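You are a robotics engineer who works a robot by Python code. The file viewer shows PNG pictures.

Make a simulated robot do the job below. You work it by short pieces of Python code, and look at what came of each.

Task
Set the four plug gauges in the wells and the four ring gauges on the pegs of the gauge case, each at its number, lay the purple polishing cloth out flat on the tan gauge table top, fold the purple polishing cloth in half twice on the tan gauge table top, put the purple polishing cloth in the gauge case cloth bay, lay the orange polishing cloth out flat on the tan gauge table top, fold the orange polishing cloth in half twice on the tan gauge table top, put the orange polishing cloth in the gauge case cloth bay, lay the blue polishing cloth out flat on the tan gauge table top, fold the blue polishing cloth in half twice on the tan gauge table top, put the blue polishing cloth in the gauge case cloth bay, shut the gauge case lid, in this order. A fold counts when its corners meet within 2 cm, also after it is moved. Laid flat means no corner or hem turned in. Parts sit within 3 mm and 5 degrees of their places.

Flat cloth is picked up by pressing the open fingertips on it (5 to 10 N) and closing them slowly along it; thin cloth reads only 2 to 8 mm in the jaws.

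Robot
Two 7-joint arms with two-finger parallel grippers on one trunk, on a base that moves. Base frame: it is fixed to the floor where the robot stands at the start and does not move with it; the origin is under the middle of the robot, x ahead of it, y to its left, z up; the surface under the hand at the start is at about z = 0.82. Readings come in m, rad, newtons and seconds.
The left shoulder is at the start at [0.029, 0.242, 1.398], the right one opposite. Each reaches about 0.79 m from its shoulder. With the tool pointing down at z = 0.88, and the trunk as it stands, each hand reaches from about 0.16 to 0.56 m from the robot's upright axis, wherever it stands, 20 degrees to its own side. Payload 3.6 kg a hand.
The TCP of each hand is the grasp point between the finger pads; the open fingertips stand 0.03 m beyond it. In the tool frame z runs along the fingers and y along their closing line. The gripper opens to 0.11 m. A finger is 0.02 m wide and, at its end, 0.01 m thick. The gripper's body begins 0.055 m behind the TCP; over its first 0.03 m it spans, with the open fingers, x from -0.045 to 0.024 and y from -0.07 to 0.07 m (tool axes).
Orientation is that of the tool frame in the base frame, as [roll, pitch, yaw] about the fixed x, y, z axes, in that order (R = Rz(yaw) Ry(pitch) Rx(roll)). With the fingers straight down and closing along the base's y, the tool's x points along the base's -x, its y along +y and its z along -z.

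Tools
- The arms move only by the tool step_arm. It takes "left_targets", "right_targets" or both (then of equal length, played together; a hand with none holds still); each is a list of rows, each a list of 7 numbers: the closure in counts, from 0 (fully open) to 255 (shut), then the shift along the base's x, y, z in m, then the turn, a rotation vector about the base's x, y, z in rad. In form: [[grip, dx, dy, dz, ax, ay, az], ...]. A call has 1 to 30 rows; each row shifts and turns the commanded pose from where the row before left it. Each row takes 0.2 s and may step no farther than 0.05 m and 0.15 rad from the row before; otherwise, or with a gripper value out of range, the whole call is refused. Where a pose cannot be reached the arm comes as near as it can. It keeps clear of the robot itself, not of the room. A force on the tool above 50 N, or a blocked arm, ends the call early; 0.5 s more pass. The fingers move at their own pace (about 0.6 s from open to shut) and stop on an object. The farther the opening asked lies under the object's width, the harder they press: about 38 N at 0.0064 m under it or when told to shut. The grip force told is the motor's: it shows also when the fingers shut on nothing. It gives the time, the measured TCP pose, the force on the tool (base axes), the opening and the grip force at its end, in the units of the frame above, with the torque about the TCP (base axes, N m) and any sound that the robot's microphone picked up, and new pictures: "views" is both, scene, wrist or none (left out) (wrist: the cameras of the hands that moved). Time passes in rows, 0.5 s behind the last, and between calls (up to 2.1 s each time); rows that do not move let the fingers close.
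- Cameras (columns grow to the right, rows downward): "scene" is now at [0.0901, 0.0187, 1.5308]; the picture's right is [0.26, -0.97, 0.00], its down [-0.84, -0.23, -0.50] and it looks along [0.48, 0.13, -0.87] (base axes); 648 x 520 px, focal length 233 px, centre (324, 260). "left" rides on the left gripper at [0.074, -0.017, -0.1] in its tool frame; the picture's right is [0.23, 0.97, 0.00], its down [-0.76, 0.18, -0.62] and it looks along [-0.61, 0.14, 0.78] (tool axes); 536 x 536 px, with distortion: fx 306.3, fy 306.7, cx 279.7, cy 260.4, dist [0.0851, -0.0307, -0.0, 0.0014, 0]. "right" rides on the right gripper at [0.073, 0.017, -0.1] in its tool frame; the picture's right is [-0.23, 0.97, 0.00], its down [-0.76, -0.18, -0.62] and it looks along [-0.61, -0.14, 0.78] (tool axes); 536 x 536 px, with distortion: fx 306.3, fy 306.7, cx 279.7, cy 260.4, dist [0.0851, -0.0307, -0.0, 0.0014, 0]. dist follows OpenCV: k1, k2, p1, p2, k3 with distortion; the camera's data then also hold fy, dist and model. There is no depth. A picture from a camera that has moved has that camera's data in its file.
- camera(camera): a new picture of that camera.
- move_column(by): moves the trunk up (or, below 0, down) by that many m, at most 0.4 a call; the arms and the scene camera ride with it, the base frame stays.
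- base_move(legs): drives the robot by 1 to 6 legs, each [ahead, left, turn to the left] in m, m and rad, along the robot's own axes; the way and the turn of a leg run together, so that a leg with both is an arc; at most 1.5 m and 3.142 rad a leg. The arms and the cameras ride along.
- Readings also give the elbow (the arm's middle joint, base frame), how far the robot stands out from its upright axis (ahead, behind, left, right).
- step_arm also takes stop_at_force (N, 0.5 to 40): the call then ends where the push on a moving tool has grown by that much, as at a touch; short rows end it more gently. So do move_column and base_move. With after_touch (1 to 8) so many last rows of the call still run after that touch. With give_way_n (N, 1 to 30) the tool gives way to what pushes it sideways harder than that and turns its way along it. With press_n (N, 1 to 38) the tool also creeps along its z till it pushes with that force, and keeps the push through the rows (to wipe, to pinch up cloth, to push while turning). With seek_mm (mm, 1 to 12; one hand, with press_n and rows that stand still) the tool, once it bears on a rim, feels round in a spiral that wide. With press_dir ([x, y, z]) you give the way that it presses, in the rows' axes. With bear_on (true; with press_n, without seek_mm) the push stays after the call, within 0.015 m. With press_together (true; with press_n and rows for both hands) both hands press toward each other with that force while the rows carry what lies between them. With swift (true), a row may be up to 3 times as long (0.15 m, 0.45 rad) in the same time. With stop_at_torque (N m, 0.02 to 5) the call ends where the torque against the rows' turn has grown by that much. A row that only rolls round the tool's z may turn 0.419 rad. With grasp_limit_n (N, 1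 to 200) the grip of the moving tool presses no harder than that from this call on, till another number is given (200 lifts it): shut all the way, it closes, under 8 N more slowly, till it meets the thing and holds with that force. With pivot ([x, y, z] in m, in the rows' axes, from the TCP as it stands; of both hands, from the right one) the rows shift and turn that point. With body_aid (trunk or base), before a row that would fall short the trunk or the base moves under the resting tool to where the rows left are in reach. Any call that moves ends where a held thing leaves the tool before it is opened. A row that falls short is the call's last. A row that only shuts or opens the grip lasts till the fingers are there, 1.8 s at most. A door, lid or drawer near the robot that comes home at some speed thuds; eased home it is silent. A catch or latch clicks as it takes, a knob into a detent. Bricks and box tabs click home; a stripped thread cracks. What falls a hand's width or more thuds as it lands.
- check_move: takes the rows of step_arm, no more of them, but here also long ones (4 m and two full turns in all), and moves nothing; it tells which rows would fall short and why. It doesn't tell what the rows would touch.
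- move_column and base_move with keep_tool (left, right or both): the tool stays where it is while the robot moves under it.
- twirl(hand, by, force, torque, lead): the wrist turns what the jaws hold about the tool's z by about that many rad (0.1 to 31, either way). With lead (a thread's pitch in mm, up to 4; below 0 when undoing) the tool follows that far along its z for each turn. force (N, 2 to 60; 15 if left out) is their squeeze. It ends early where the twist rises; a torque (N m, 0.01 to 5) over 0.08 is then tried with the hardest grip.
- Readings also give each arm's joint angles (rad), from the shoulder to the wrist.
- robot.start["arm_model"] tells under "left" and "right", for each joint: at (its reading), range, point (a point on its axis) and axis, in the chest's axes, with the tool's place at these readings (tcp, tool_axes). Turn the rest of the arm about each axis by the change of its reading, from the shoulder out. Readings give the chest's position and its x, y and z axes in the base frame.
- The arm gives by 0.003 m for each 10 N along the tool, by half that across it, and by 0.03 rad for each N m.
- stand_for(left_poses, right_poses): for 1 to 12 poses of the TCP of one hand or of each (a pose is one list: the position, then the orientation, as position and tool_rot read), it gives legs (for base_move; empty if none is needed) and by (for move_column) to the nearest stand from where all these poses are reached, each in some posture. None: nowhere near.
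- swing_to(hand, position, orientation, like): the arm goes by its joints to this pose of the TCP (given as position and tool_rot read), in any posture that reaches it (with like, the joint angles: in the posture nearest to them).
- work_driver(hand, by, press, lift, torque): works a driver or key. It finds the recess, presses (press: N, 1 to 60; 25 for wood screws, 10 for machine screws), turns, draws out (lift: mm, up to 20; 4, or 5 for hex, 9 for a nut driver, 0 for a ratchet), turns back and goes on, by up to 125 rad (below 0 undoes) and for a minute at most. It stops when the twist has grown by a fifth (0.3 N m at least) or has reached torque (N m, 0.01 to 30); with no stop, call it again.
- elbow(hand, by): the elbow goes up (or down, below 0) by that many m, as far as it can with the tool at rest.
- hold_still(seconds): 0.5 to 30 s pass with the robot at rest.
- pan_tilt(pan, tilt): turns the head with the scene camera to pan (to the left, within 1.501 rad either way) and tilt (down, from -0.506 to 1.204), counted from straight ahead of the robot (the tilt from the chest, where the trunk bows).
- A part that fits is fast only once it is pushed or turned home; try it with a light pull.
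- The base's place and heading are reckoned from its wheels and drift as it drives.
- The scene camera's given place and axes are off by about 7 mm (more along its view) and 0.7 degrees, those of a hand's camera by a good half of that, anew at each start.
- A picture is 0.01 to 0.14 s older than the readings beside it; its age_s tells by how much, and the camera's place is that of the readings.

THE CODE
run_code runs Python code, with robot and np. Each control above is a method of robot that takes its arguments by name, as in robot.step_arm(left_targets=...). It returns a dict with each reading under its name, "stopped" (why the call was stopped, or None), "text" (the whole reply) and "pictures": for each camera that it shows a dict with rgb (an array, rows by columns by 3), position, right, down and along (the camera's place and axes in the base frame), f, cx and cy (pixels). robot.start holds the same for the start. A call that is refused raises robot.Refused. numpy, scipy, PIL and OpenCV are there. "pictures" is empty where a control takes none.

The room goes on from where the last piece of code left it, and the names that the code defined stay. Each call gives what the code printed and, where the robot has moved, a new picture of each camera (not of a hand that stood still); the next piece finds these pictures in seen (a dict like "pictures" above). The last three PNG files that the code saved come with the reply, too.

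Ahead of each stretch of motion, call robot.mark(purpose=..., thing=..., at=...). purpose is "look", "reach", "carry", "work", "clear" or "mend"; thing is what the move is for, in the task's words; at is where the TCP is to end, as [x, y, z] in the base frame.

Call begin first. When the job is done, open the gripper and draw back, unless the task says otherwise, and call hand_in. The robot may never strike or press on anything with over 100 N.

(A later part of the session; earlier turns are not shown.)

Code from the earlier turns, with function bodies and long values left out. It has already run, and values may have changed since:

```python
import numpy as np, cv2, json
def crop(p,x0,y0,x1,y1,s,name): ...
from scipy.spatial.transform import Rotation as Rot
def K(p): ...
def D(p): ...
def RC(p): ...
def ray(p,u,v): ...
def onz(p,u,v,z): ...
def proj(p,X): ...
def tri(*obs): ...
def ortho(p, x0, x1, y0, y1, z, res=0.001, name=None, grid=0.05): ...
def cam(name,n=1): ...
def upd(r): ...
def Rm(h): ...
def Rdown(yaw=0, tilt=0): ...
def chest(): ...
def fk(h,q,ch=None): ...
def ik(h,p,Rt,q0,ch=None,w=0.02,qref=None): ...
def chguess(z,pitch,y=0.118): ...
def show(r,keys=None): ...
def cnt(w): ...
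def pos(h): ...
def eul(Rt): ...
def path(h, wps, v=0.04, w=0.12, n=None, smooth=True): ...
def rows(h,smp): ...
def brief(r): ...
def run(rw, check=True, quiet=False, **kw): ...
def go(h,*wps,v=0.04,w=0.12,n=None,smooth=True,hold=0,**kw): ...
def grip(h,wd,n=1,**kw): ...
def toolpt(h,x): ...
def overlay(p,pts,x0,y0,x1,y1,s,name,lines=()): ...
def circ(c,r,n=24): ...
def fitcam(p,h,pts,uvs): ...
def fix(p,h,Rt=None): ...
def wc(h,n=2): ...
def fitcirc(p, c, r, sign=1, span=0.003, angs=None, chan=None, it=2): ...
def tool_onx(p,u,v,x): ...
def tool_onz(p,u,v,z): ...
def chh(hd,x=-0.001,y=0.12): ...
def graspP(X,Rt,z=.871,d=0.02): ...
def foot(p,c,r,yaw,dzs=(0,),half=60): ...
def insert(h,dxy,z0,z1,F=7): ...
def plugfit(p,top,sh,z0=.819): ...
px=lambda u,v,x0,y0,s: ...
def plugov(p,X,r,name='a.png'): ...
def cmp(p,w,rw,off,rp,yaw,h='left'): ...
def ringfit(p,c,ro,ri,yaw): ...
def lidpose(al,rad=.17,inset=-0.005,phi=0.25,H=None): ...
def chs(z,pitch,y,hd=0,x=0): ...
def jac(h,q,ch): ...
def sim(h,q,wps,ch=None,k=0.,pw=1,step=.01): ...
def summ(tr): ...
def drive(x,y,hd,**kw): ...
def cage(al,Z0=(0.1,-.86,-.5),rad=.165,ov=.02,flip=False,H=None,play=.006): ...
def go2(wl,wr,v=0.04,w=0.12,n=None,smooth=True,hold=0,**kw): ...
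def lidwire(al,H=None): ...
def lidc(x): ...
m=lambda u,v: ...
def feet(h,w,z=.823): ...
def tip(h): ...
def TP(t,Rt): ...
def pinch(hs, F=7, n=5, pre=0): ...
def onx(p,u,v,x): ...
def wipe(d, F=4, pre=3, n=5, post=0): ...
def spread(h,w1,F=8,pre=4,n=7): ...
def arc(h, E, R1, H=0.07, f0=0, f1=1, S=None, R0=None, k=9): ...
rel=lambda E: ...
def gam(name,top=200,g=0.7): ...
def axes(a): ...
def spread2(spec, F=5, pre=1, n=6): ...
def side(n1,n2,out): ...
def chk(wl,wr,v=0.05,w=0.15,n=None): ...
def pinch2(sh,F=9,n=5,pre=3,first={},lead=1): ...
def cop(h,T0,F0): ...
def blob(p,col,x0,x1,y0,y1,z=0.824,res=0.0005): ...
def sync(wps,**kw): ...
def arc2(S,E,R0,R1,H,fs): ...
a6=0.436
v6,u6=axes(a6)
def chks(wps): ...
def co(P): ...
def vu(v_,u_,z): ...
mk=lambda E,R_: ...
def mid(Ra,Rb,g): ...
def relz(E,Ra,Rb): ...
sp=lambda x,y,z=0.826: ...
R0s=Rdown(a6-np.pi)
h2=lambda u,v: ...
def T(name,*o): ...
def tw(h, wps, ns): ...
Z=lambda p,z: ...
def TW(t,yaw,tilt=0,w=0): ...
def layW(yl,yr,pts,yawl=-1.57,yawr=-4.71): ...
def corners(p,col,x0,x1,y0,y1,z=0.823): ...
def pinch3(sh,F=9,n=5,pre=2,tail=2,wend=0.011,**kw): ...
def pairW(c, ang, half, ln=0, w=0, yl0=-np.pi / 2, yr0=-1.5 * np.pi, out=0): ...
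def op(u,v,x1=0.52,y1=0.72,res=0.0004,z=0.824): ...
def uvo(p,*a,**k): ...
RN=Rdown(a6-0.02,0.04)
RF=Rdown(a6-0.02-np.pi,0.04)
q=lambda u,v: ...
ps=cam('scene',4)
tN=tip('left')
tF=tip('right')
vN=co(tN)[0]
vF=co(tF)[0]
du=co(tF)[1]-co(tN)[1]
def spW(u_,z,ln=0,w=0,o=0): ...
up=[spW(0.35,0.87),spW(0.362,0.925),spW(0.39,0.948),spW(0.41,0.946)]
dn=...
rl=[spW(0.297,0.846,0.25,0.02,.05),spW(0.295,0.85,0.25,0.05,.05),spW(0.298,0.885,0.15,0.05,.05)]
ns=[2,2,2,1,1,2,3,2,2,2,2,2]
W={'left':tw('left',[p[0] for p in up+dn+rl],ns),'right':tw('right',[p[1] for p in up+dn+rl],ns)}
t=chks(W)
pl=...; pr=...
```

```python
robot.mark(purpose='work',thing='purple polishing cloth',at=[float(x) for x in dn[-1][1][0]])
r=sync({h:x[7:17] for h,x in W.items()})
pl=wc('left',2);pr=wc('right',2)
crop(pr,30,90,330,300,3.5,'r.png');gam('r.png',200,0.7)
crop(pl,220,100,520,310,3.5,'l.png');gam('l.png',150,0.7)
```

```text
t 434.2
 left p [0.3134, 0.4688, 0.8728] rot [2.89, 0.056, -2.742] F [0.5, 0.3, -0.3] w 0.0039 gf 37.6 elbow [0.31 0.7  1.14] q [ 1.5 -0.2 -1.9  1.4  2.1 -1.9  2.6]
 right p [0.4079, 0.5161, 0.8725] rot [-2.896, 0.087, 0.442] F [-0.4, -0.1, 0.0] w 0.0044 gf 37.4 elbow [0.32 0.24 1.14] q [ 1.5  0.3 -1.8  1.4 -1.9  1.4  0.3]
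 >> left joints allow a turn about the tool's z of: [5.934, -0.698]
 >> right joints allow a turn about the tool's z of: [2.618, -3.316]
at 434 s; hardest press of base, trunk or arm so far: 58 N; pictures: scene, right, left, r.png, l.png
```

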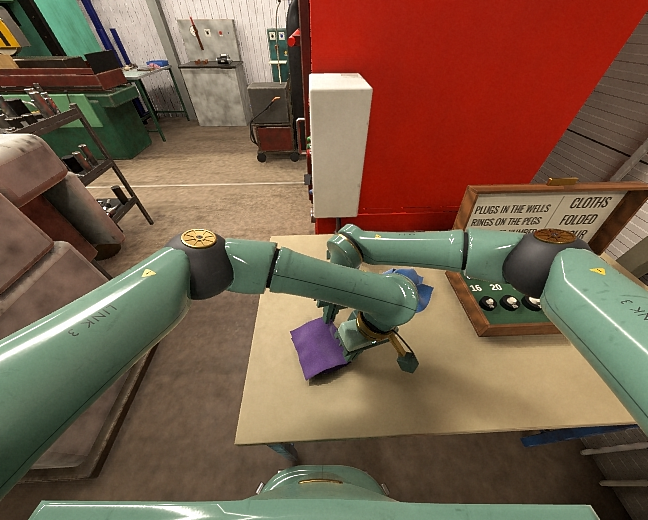

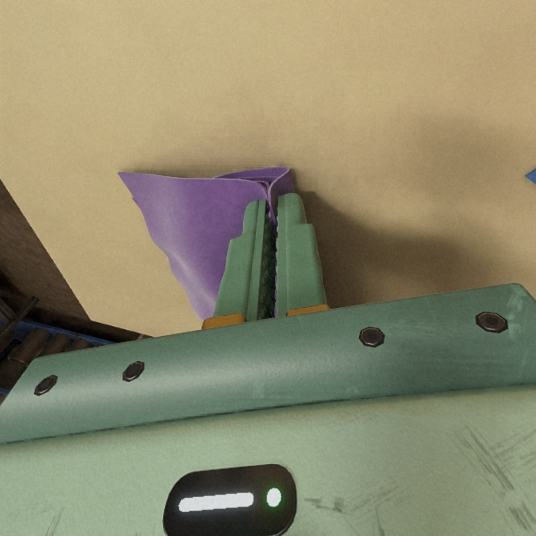

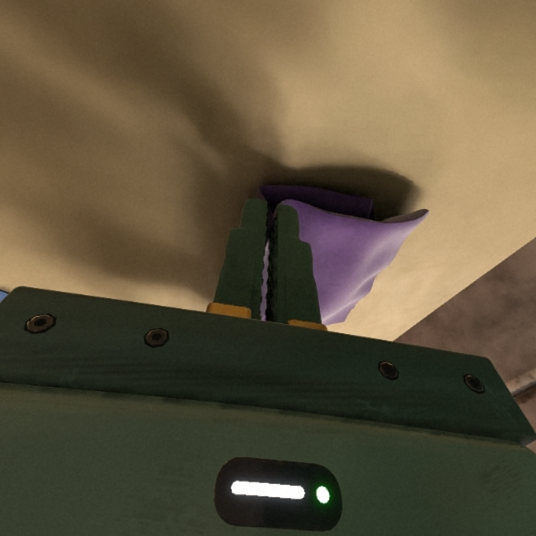

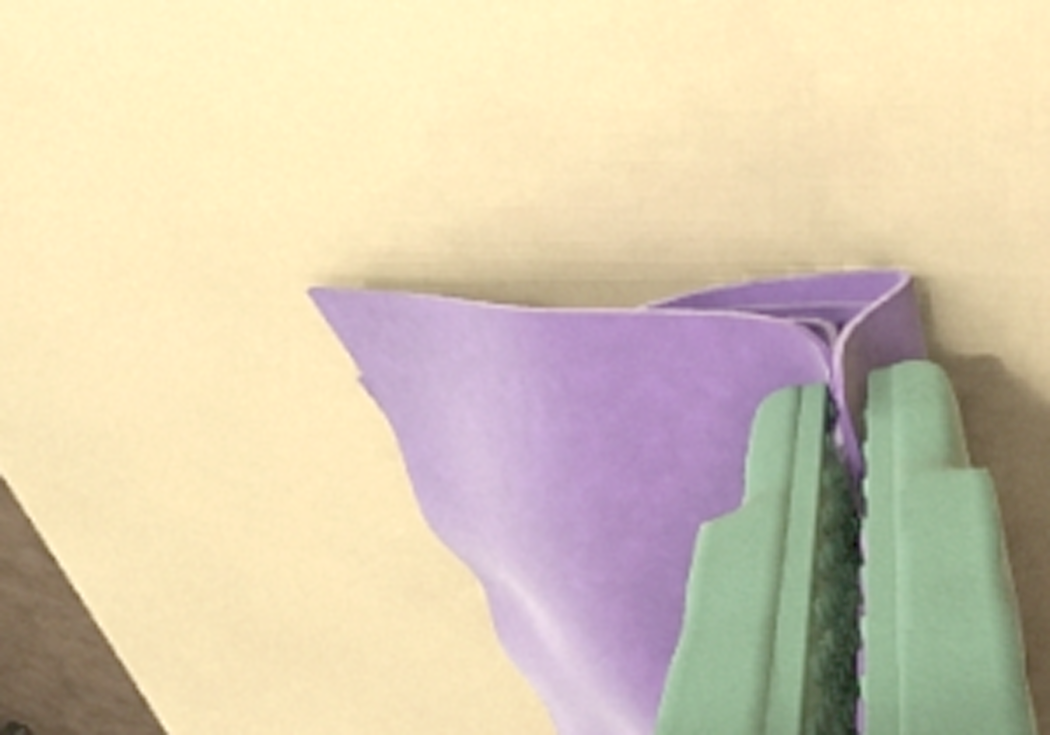

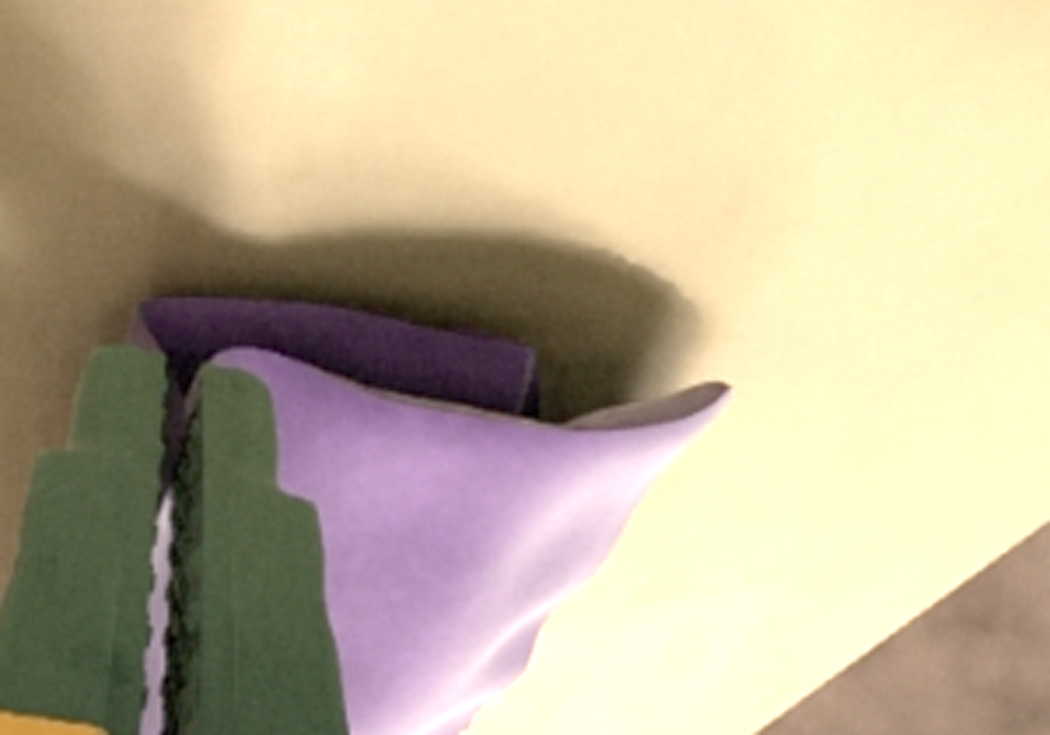

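```python
for ln,o in[(0.45,0.08),(0.45,0.15),(0.6,0.15),(0.6,0.25),(0.7,0.3)]:
    P_=[spW(0.288,0.844,ln,0,o),spW(0.282,0.844,ln,0.045,o),spW(0.272,0.88,ln*.7,0.05,o)]
    print(ln,o,chks({'left':tw('left',[p[0] for p in P_],[4,2,3]),'right':tw('right',[p[1] for p in P_],[4,2,3])}))
```

```text
0.45 0.08 every row is in reach
0.45 0.15 every row is in reach
0.6 0.15 left hand would fall short: row 4 (row 4: joint 2 at its end (1 is at the shoulder); short by 0.003 m and 0.052 rad; the last pose is in reach with th
0.6 0.25 left hand would fall short: row 4, 6 (row 4: joint 2 at its end (1 is at the shoulder); short by 0.003 m and 0.052 rad; the last pose is in reach with
0.7 0.3 left hand would fall short: row 4 (row 4: joint 2, 7 at its end (1 is at the shoulder); short by 0.006 m and 0.105 rad; the last pose is in reach with
at 434 s; hardest press of base, trunk or arm so far: 58 N; pictures: scene
```

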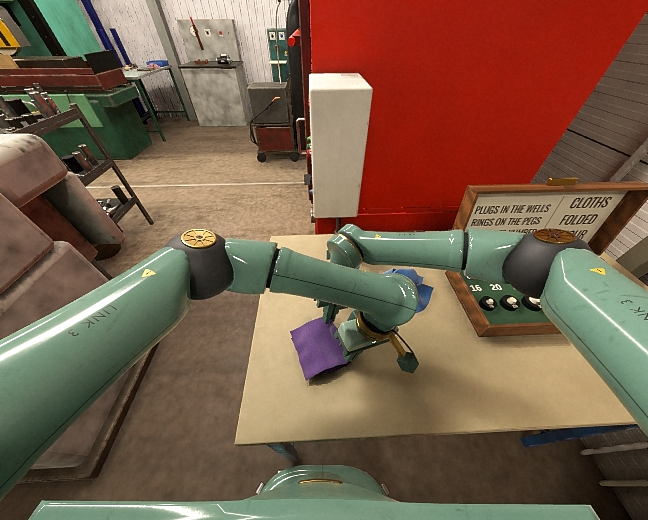

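```python
P_=[spW(0.287,0.845,0.5,0,.1),spW(0.285,0.846,0.5,0.02,.1),spW(0.281,0.849,0.48,0.05,.1),spW(0.272,0.885,0.35,0.05,.1)]
ns=[3,2,2,3]
W={'left':tw('left',[p[0] for p in P_],ns),'right':tw('right',[p[1] for p in P_],ns)}
t=chks(W);print(t)
if 'every row' in t:
    robot.mark(purpose='clear',thing='purple polishing cloth',at=[float(x) for x in P_[-1][1][0]])
    r=sync(W)
    pl=wc('left',3);pr=wc('right',3)
    crop(pr,0,60,330,300,3.3,'r.png');gam('r.png',200,0.7)
    crop(pl,200,80,530,320,3.3,'l.png');gam('l.png',170,0.7)
```

```text
every row is in reach
t 436.6
 left p [0.3255, 0.4398, 0.9127] rot [2.789, 0.08, -2.749] F [0.4, 0.2, -0.2] w 0.0499 gf 0.0 elbow [0.3  0.65 1.16] q [ 1.5 -0.3 -1.8  1.2  2.3 -2.1  2.7]
 right p [0.4221, 0.4903, 0.9131] rot [-2.78, 0.138, 0.461] F [0.0, 0.0, 0.0] w 0.0499 gf 0.1 elbow [0.31 0.21 1.16] q [ 1.5  0.4 -1.7  1.4 -1.7  1.5  0.1]
 >> left joints allow a turn about the tool's z of: [6.109, -0.524]
 >> right joints allow a turn about the tool's z of: [2.618, -2.967]
at 437 s; hardest press of base, trunk or arm so far: 58 N; pictures: scene, right, left, r.png, l.png
```

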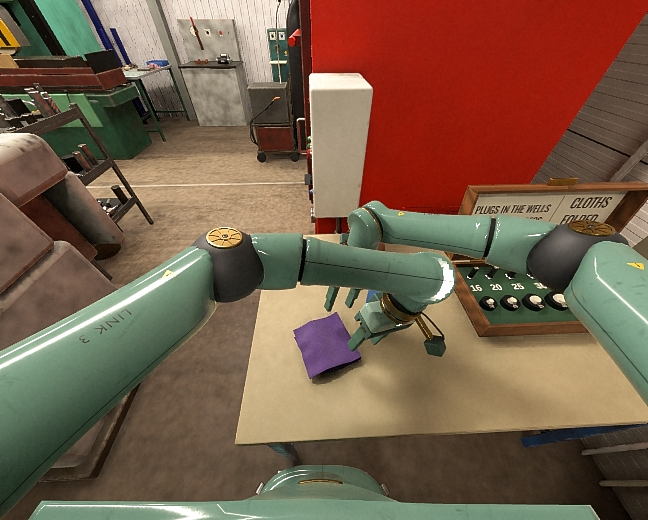

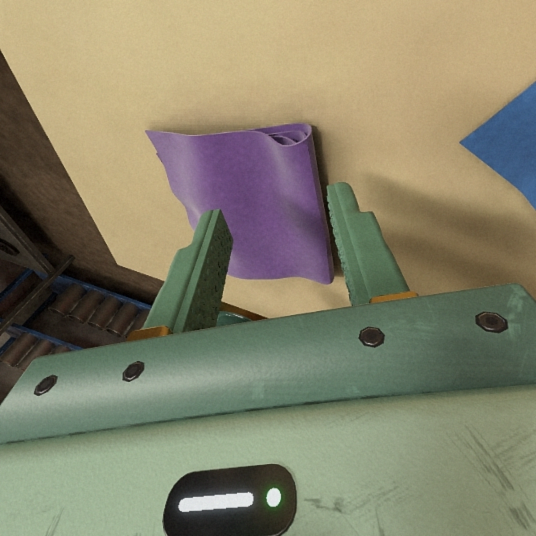

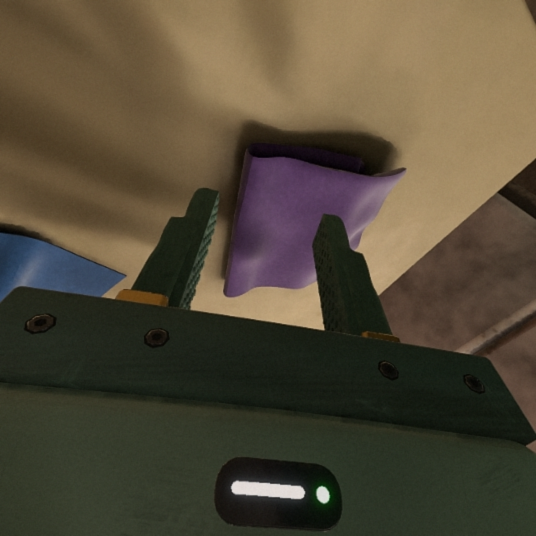

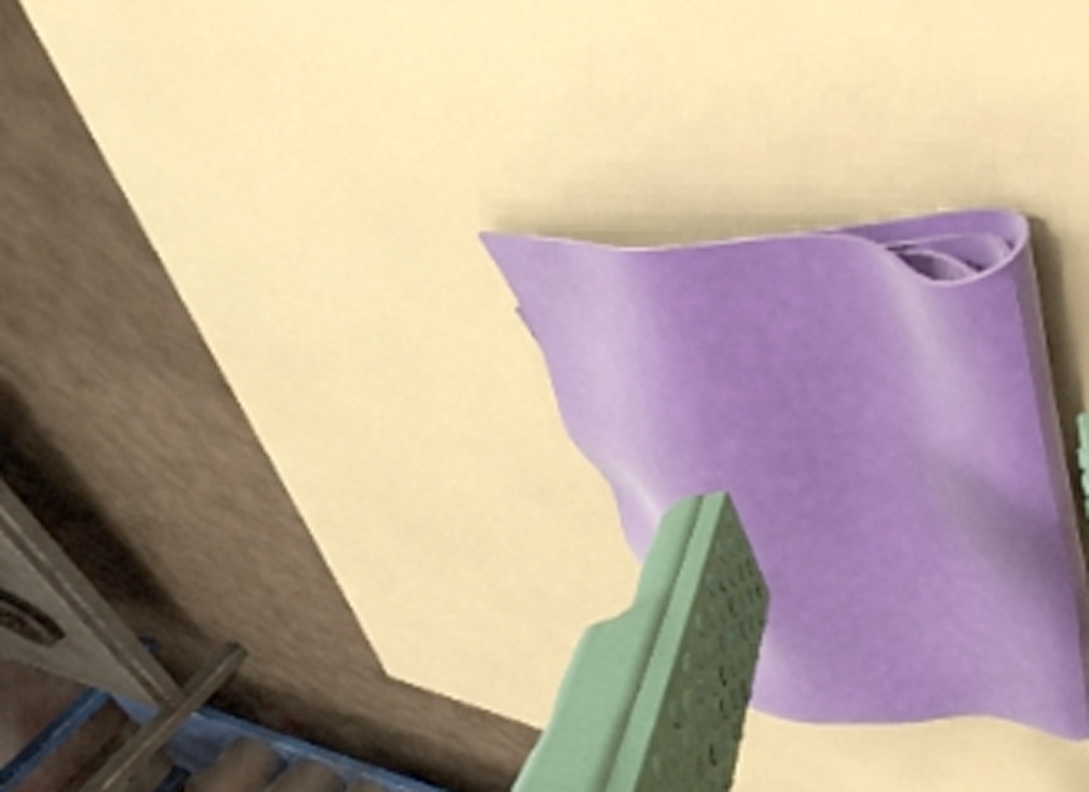

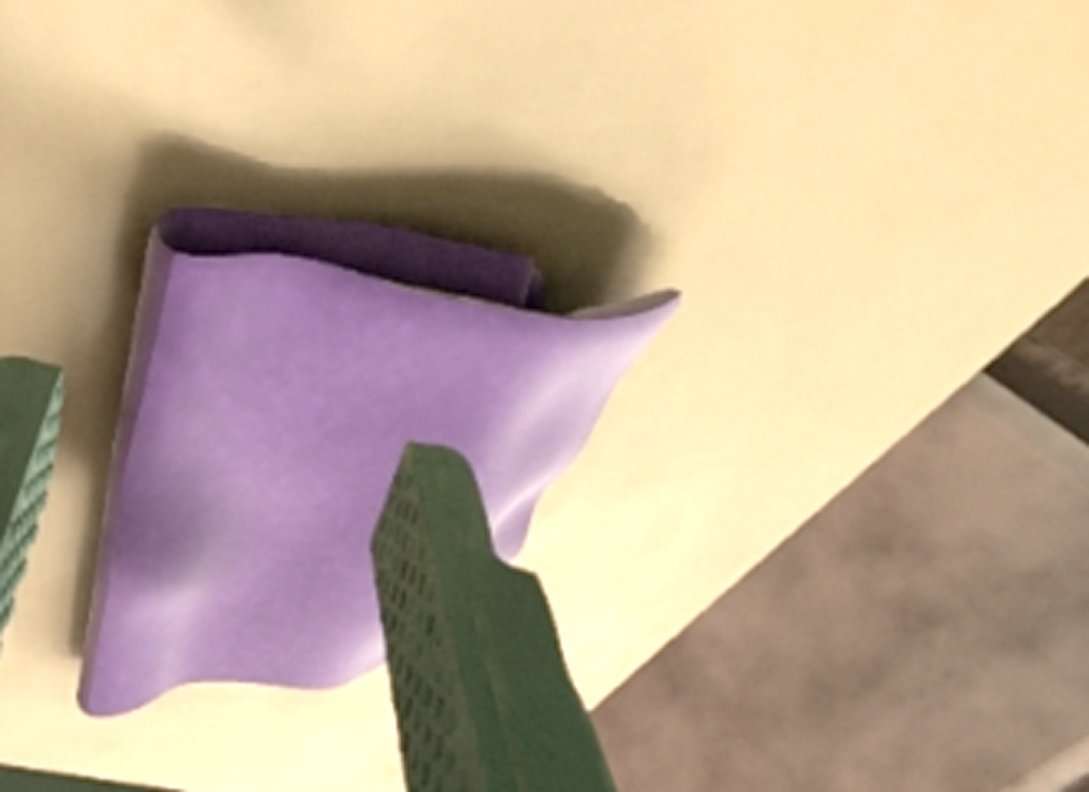

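```python
ps=cam('scene',5);crop(ps,283,300,373,390,11,'s.png');gam('s.png',200,0.7)
qr=lambda u,v:px(u,v,0,60,3.3);ql=lambda u,v:px(u,v,200,80,3.3)
T('spine near top',(pl,*ql(165,250)),(pr,*qr(1085,735)))
T('spine far top',(pl,*ql(100,715)),(pr,*qr(955,283)))
for z in(.825,.832,.84):
    print(z,'L4',co(onz(pr,*qr(480,231),z)),'L3',co(onz(pr,*qr(516,308),z)),'upper near',co(onz(pl,*ql(682,292),z)),'lower near',co(onz(pl,*ql(535,257),z)),'spine low',co(onz(pl,*ql(160,212),z)),co(onz(pr,*qr(1025,215),z)))
crop(pr,230,105,330,165,10,'r.png');gam('r.png',200,0.7)
```

```text
spine near top [0.3137 0.45   0.8384] [0.4744 0.2754] [0.003, 0.003]
spine far top [0.4254 0.5043 0.8425] [0.5986 0.2775] [0.0043, 0.0043]
0.825 L4 [0.6071 0.391 ] L3 [0.5902 0.3935] upper near [0.4855 0.4031] lower near [0.4784 0.3587] spine low [0.4735 0.2749] [0.5994 0.2747]
0.832 L4 [0.61   0.3836] L3 [0.5939 0.386 ] upper near [0.4818 0.3955] lower near [0.4749 0.353 ] spine low [0.4702 0.2726] [0.6027 0.2722]
0.84 L4 [0.6134 0.3752] L3 [0.598  0.3774] upper near [0.4774 0.3868] lower near [0.471  0.3464] spine low [0.4665 0.2699] [0.6064 0.2694]
at 437 s; hardest press of base, trunk or arm so far: 58 N; pictures: s.png, r.png
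```

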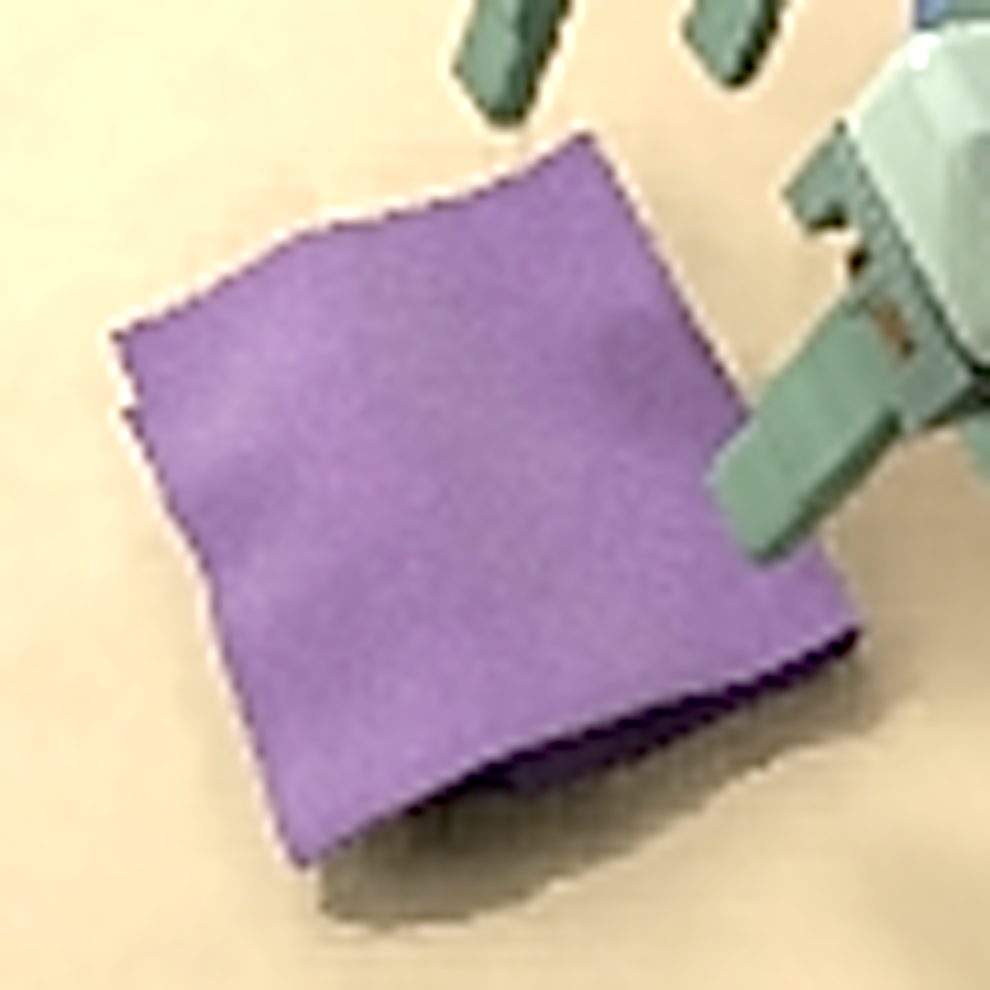

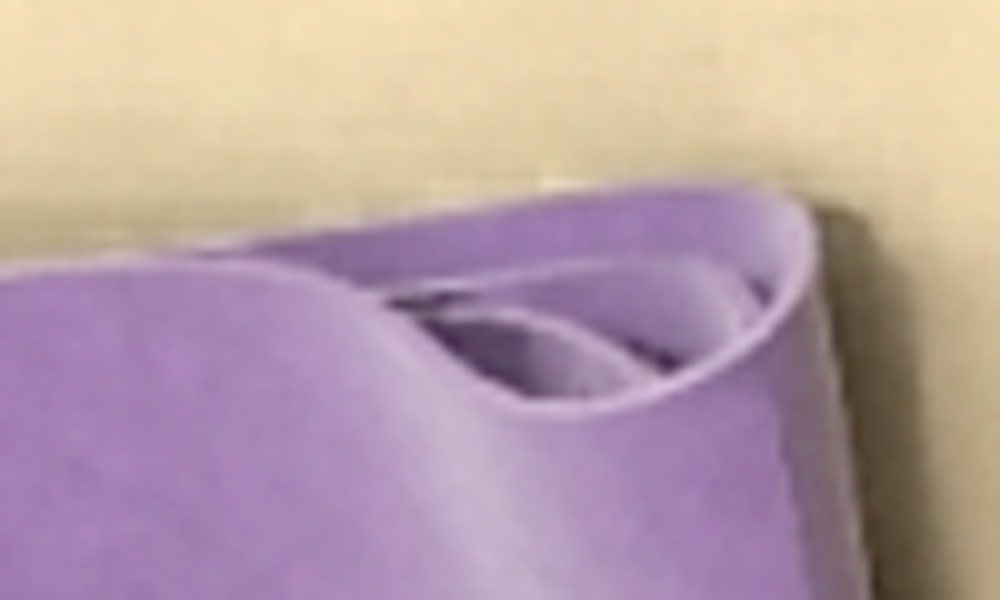

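```python
qs=lambda u,v:px(u,v,283,300,11)
T('lower near',(ps,*qs(517,797)),(pl,*ql(535,257)))
T('upper near',(ps,*qs(300,868)),(pl,*ql(682,292)))
T('L4',(ps,*qs(108,333)),(pr,*qr(480,231)))
T('L3',(ps,*qs(118,408)),(pr,*qr(516,308)))
T('spine near',(ps,*qs(862,632)),(pl,*ql(158,232)))
T('spine far',(ps,*qs(588,130)),(pr,*qr(975,278)))
for v_ in(0.6,0.603):
  for uv in[(700,182),(810,225),(790,310),(690,380),(570,412),(450,375),(350,290),(200,260)]:
    o,d=ray(pr,*px(*uv,230,105,10));s=(v_-o@v6)/(d@v6);X=o+s*d;print(v_,uv,co(X),round(X[2],4))
```

```text
lower near [0.2829 0.5221 0.8311] [0.4769 0.3538] [0.0014, 0.0014]
upper near [0.2706 0.5644 0.8305] [0.4837 0.3973] [0.001, 0.001]
L4 [0.3856 0.6118 0.8253] [0.6079 0.3918] [0.0011, 0.0011]
L3 [0.3682 0.608  0.8242] [0.5905 0.3956] [0.0012, 0.0012]
spine near [0.3169 0.4501 0.8271] [0.4773 0.2742] [0.0011, 0.0011]
spine far [0.4264 0.5042 0.8452] [0.5995 0.2769] [0.0007, 0.0007]
0.6 (700, 182) [0.6    0.2817] 0.8223
0.6 (810, 225) [0.6    0.2734] 0.8289
0.6 (790, 310) [0.6   0.272] 0.8381
0.6 (690, 380) [0.6    0.2757] 0.8445
0.6 (570, 412) [0.6    0.2818] 0.8467
0.6 (450, 375) [0.6    0.2905] 0.8417
0.6 (350, 290) [0.6    0.3007] 0.8308
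0.6 (200, 260) [0.6    0.3129] 0.8251
0.603 (700, 182) [0.603  0.2791] 0.8289
0.603 (810, 225) [0.603  0.2711] 0.8353
0.603 (790, 310) [0.603  0.2698] 0.8441
0.603 (690, 380) [0.603  0.2734] 0.8502
0.603 (570, 412) [0.603  0.2792] 0.8524
0.603 (450, 375) [0.603  0.2876] 0.8476
0.603 (350, 290) [0.603  0.2974] 0.8371
0.603 (200, 260) [0.603  0.3091] 0.8317
at 437 s; hardest press of base, trunk or arm so far: 58 N; pictures: none, as the robot has not moved
```

```python
Rg=Rot.from_rotvec(-v6*0.10)*Rdown(a6-np.pi)
cg=vu(0.545,0.288,0.832)
wl=[spW(0.30,0.905,0.2,0.05,.1)[0],TW(vu(0.47,0.40,0.92),-0.2,0.1,0.05),TW(vu(0.535,0.515,0.88),-1.05,0.45,0.07)]
wr=[(TP(vu(0.585,0.275,0.89),Rot.from_rotvec(v6*0.25)*Rdown(a6-np.pi,0.12)),Rot.from_rotvec(v6*0.25)*Rdown(a6-np.pi,0.12),0.05),(TP(vu(0.56,0.285,0.885),R0s),R0s,0.048),(TP(cg+[0,0,0.02],Rg),Rg,0.048)]
ns=[2,6,8]
W={'left':tw('left',wl,ns),'right':tw('right',wr,ns)}
t=chks(W);print(t)
if 'every row' in t:
    robot.mark(purpose='mend',thing='purple polishing cloth',at=[float(x) for x in wr[-1][0]])
    r=sync(W)
    pl=wc('left',3);pr=wc('right',3)
    overlay(pr,[],60,80,400,330,3.2,'r.png',lines=feet('right',0.048,0.829));gam('r.png',200,0.7)
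    crop(pl,130,150,430,340,3.6,'l.png');gam('l.png',200,0.7)
```

```text
left hand would fall short: row 8 (row 8: the arm would meet the robot's body; short by 0.011 m and 0.07 rad; another posture of the arm reaches the l
at 437 s; hardest press of base, trunk or arm so far: 58 N; pictures: scene
```

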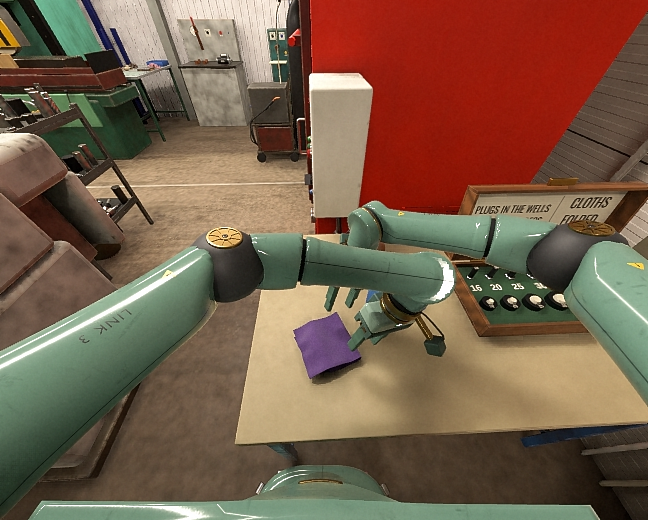

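```python
wl=[spW(0.31,0.905,0.15,0.05,.1)[0],TW(vu(0.515,0.43,0.91),-0.2,0.05,0.05),TW(vu(0.565,0.515,0.88),-1.25,0.45,0.07)]
wr=[(TP(vu(0.59,0.275,0.89),Rot.from_rotvec(v6*0.25)*Rdown(a6-np.pi,0.12)),Rot.from_rotvec(v6*0.25)*Rdown(a6-np.pi,0.12),0.05),(TP(vu(0.585,0.275,0.885),R0s),R0s,0.048),(TP(cg+[0,0,0.02],Rg),Rg,0.048)]
ns=[2,6,9]
W={'left':tw('left',wl,ns),'right':tw('right',wr,ns)}
t=chks(W);print(t)
if 'every row' in t:
    robot.mark(purpose='mend',thing='purple polishing cloth',at=[float(x) for x in wr[-1][0]])
    r=sync(W)
    pl=wc('left',3);pr=wc('right',3)
    overlay(pr,[],60,80,400,330,3.2,'r.png',lines=feet('right',0.048,0.829));gam('r.png',200,0.7)
    crop(pl,130,150,430,340,3.6,'l.png');gam('l.png',200,0.7)
```

```text
every row is in reach
t 440.3
 left p [0.2911, 0.7187, 0.9062] rot [3.134, 0.459, 1.885] F [-0.2, 0.2, 0.5] w 0.0699 gf 0.2 elbow [0.13 1.05 1.12] q [ 1.   1.2 -1.3  2.4  1.4 -1.2  0.3]
 right p [0.3718, 0.4941, 0.8816] rot [3.038, 0.001, 0.44] F [0.0, -0.4, 0.5] w 0.0468 gf 0.1 elbow [0.32 0.25 1.18] q [ 1.6  0.2 -2.   1.7 -2.2  1.5  0.7]
 >> left joints allow a turn about the tool's z of: [3.142, -2.618]
 >> right joints allow a turn about the tool's z of: [2.793, -3.84]
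at 440 s; hardest press of base, trunk or arm so far: 58 N; pictures: scene, right, left, r.png, l.png
```

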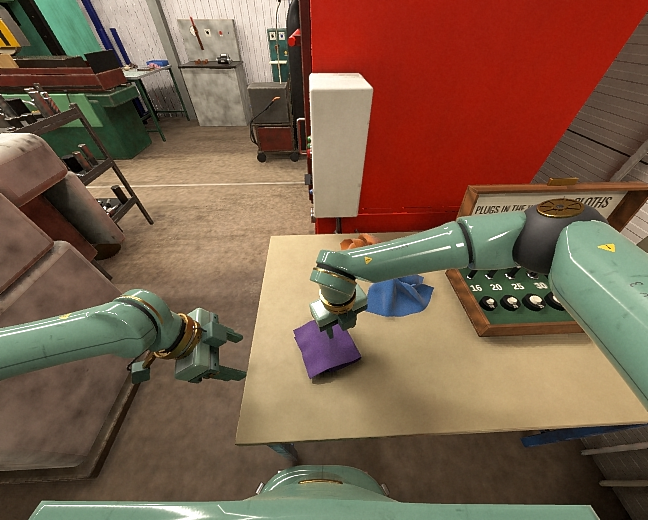

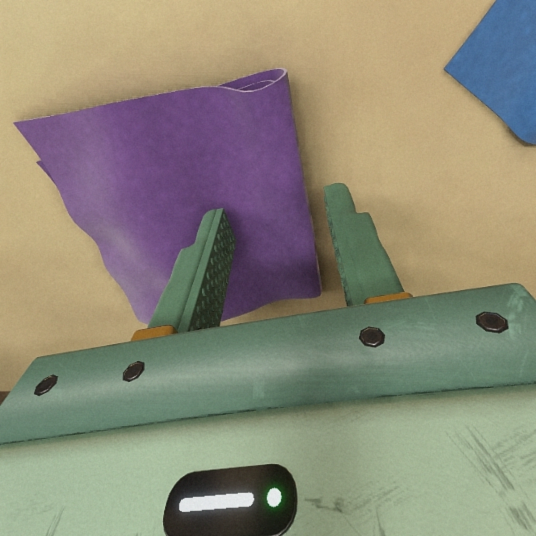

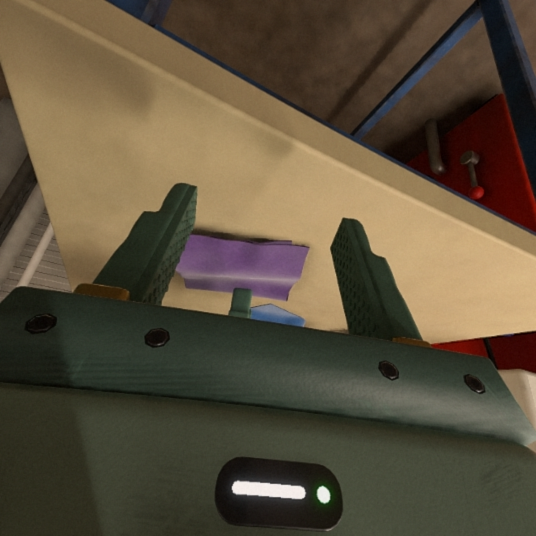

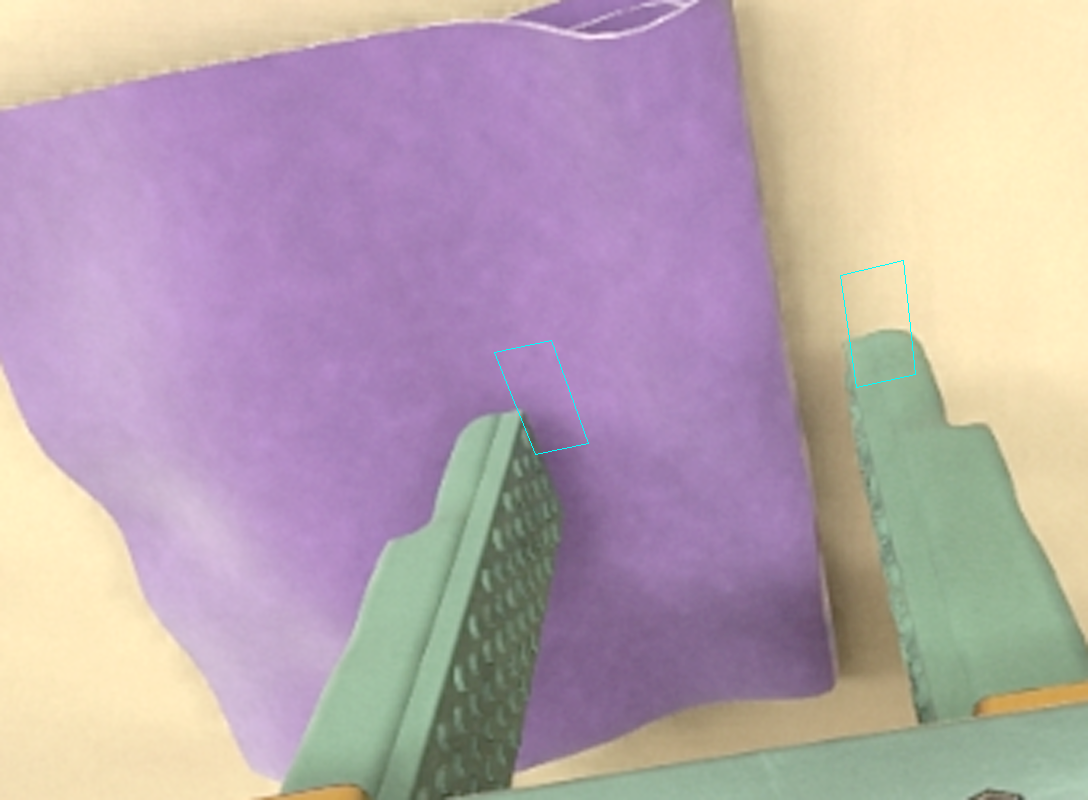

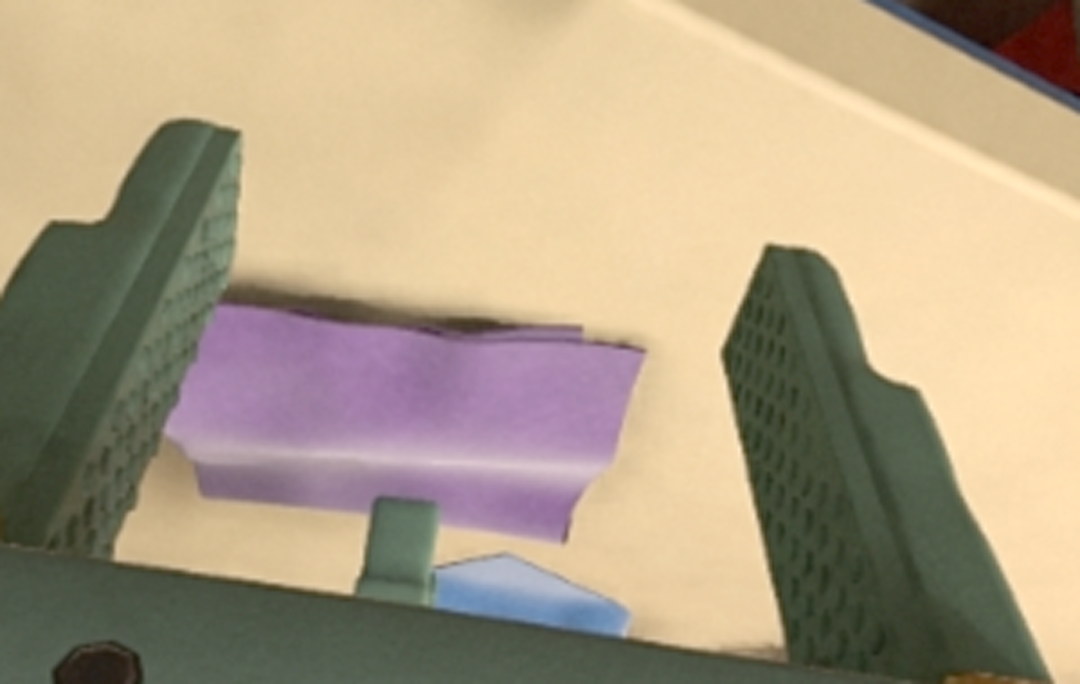

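```python
cg=vu(0.548,0.2875,0.8305)
robot.mark(purpose='mend',thing='purple polishing cloth',at=[float(x) for x in TP(cg,Rg)])
W={'right':tw('right',[(TP(cg,Rg),Rg,0.048),(TP(cg,Rg),Rg,0.012),(TP(cg,Rg),Rg,0.0),(TP(cg+[0,0,0.001],Rg),Rg,0.0)],[3,4,1,2])}
r=sync(W)
pr=wc('right',3);pl=wc('left',3)
crop(pr,60,20,400,330,3,'r.png');gam('r.png',200,0.7)
crop(pl,130,150,430,340,3.6,'l.png');gam('l.png',200,0.7)
```

```text
t 448.4
 left p [0.2911, 0.7182, 0.9064] rot [3.135, 0.457, 1.887] F [-0.1, 0.1, 0.2] w 0.0699 gf 0.0 elbow [0.13 1.05 1.12] q [ 1.   1.2 -1.3  2.4  1.4 -1.2  0.3]
 right p [0.3742, 0.4943, 0.8617] rot [3.04, 0.007, 0.438] F [0.0, -0.1, 0.9] w 0.0039 gf 13.5 elbow [0.32 0.25 1.17] q [ 1.6  0.2 -2.   1.7 -2.2  1.5  0.7]
 >> right joints allow a turn about the tool's z of: [2.793, -3.84]
at 448 s; hardest press of base, trunk or arm so far: 58 N; pictures: scene, right, r.png, l.png
```

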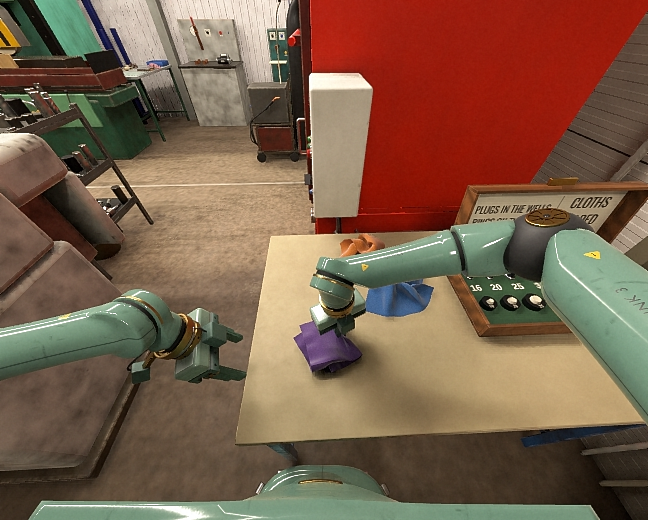

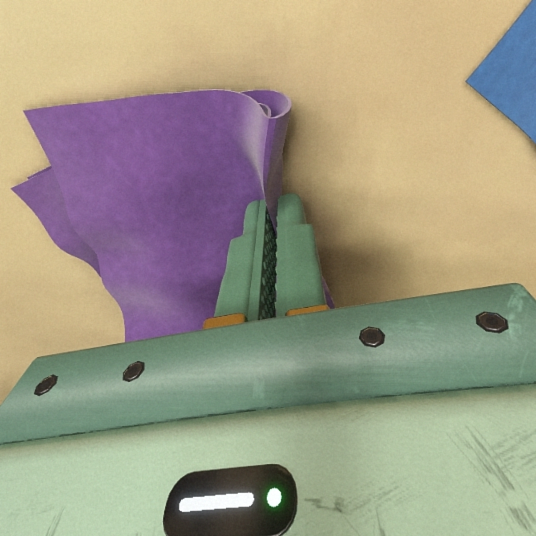

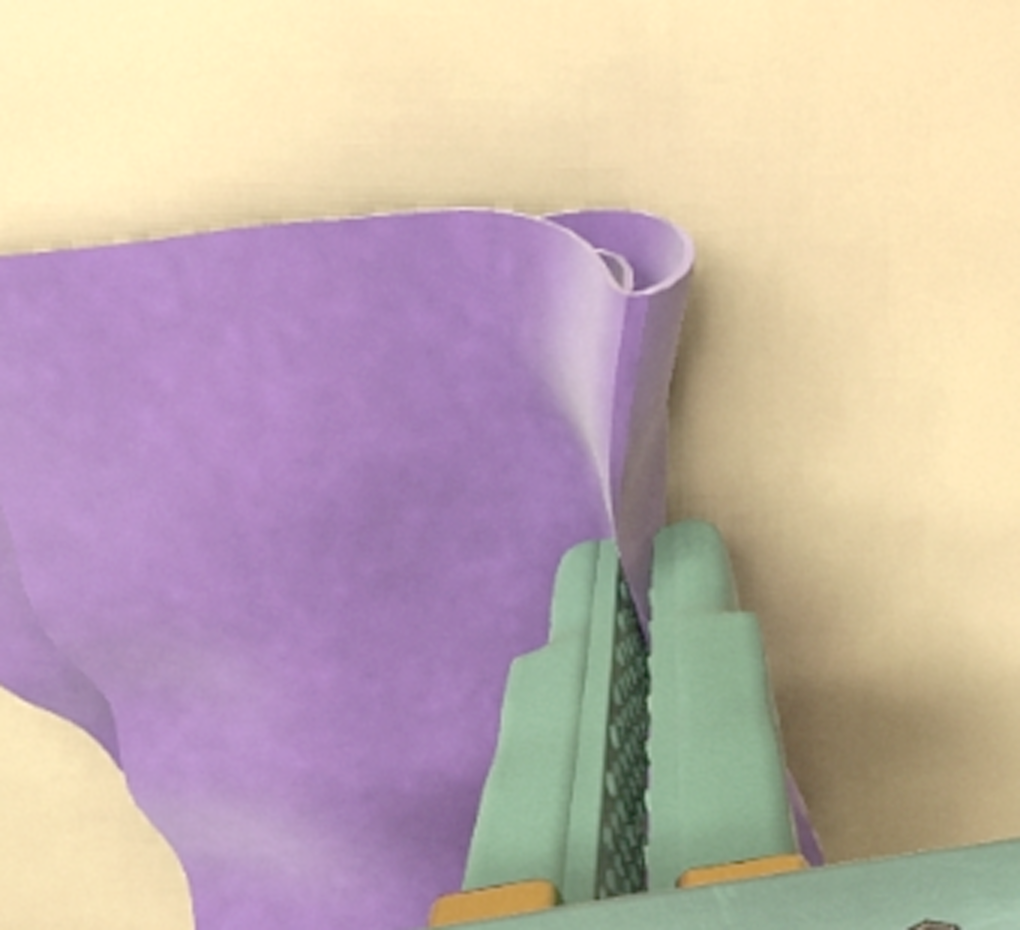

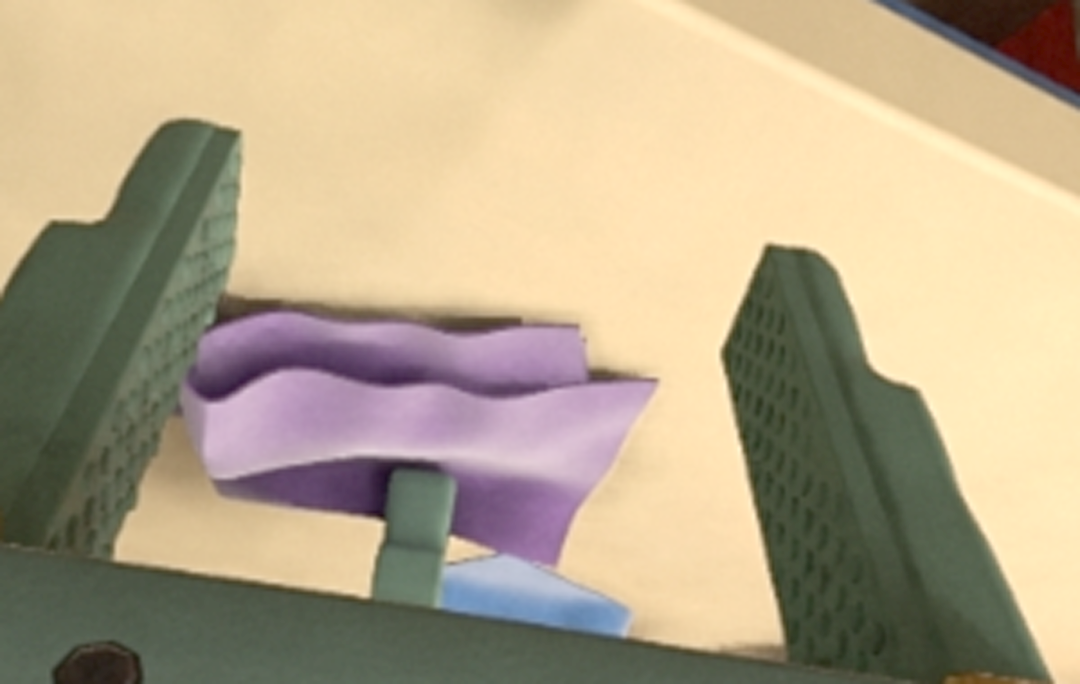

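```python
ql=lambda u,v:px(u,v,130,150,3.6)
T('L3',(pl,*ql(578,325)),(pr,11,188.5))
T('L4',(pl,*ql(658,379)),(pr,24,110))
T('notch',(pl,*ql(586,341)),(pr,28,178))
crop(pr,0,90,120,280,5.5,'r.png');gam('r.png',200,0.7)
pl=wc('left',6);crop(pl,170,215,330,315,7,'l.png');gam('l.png',200,0.7)
ps=cam('scene',5);crop(ps,283,300,373,390,11,'s.png');gam('s.png',200,0.7)
```

```text
L3 [0.3636 0.6088 0.8215] [0.5867 0.3983] [0.0001, 0.0001]
L4 [0.3979 0.5961 0.8207] [0.6124 0.3723] [0.0002, 0.0002]
notch [0.37   0.6017 0.8209] [0.5894 0.3891] [0.0003, 0.0003]
at 448 s; hardest press of base, trunk or arm so far: 58 N; pictures: r.png, l.png, s.png
```

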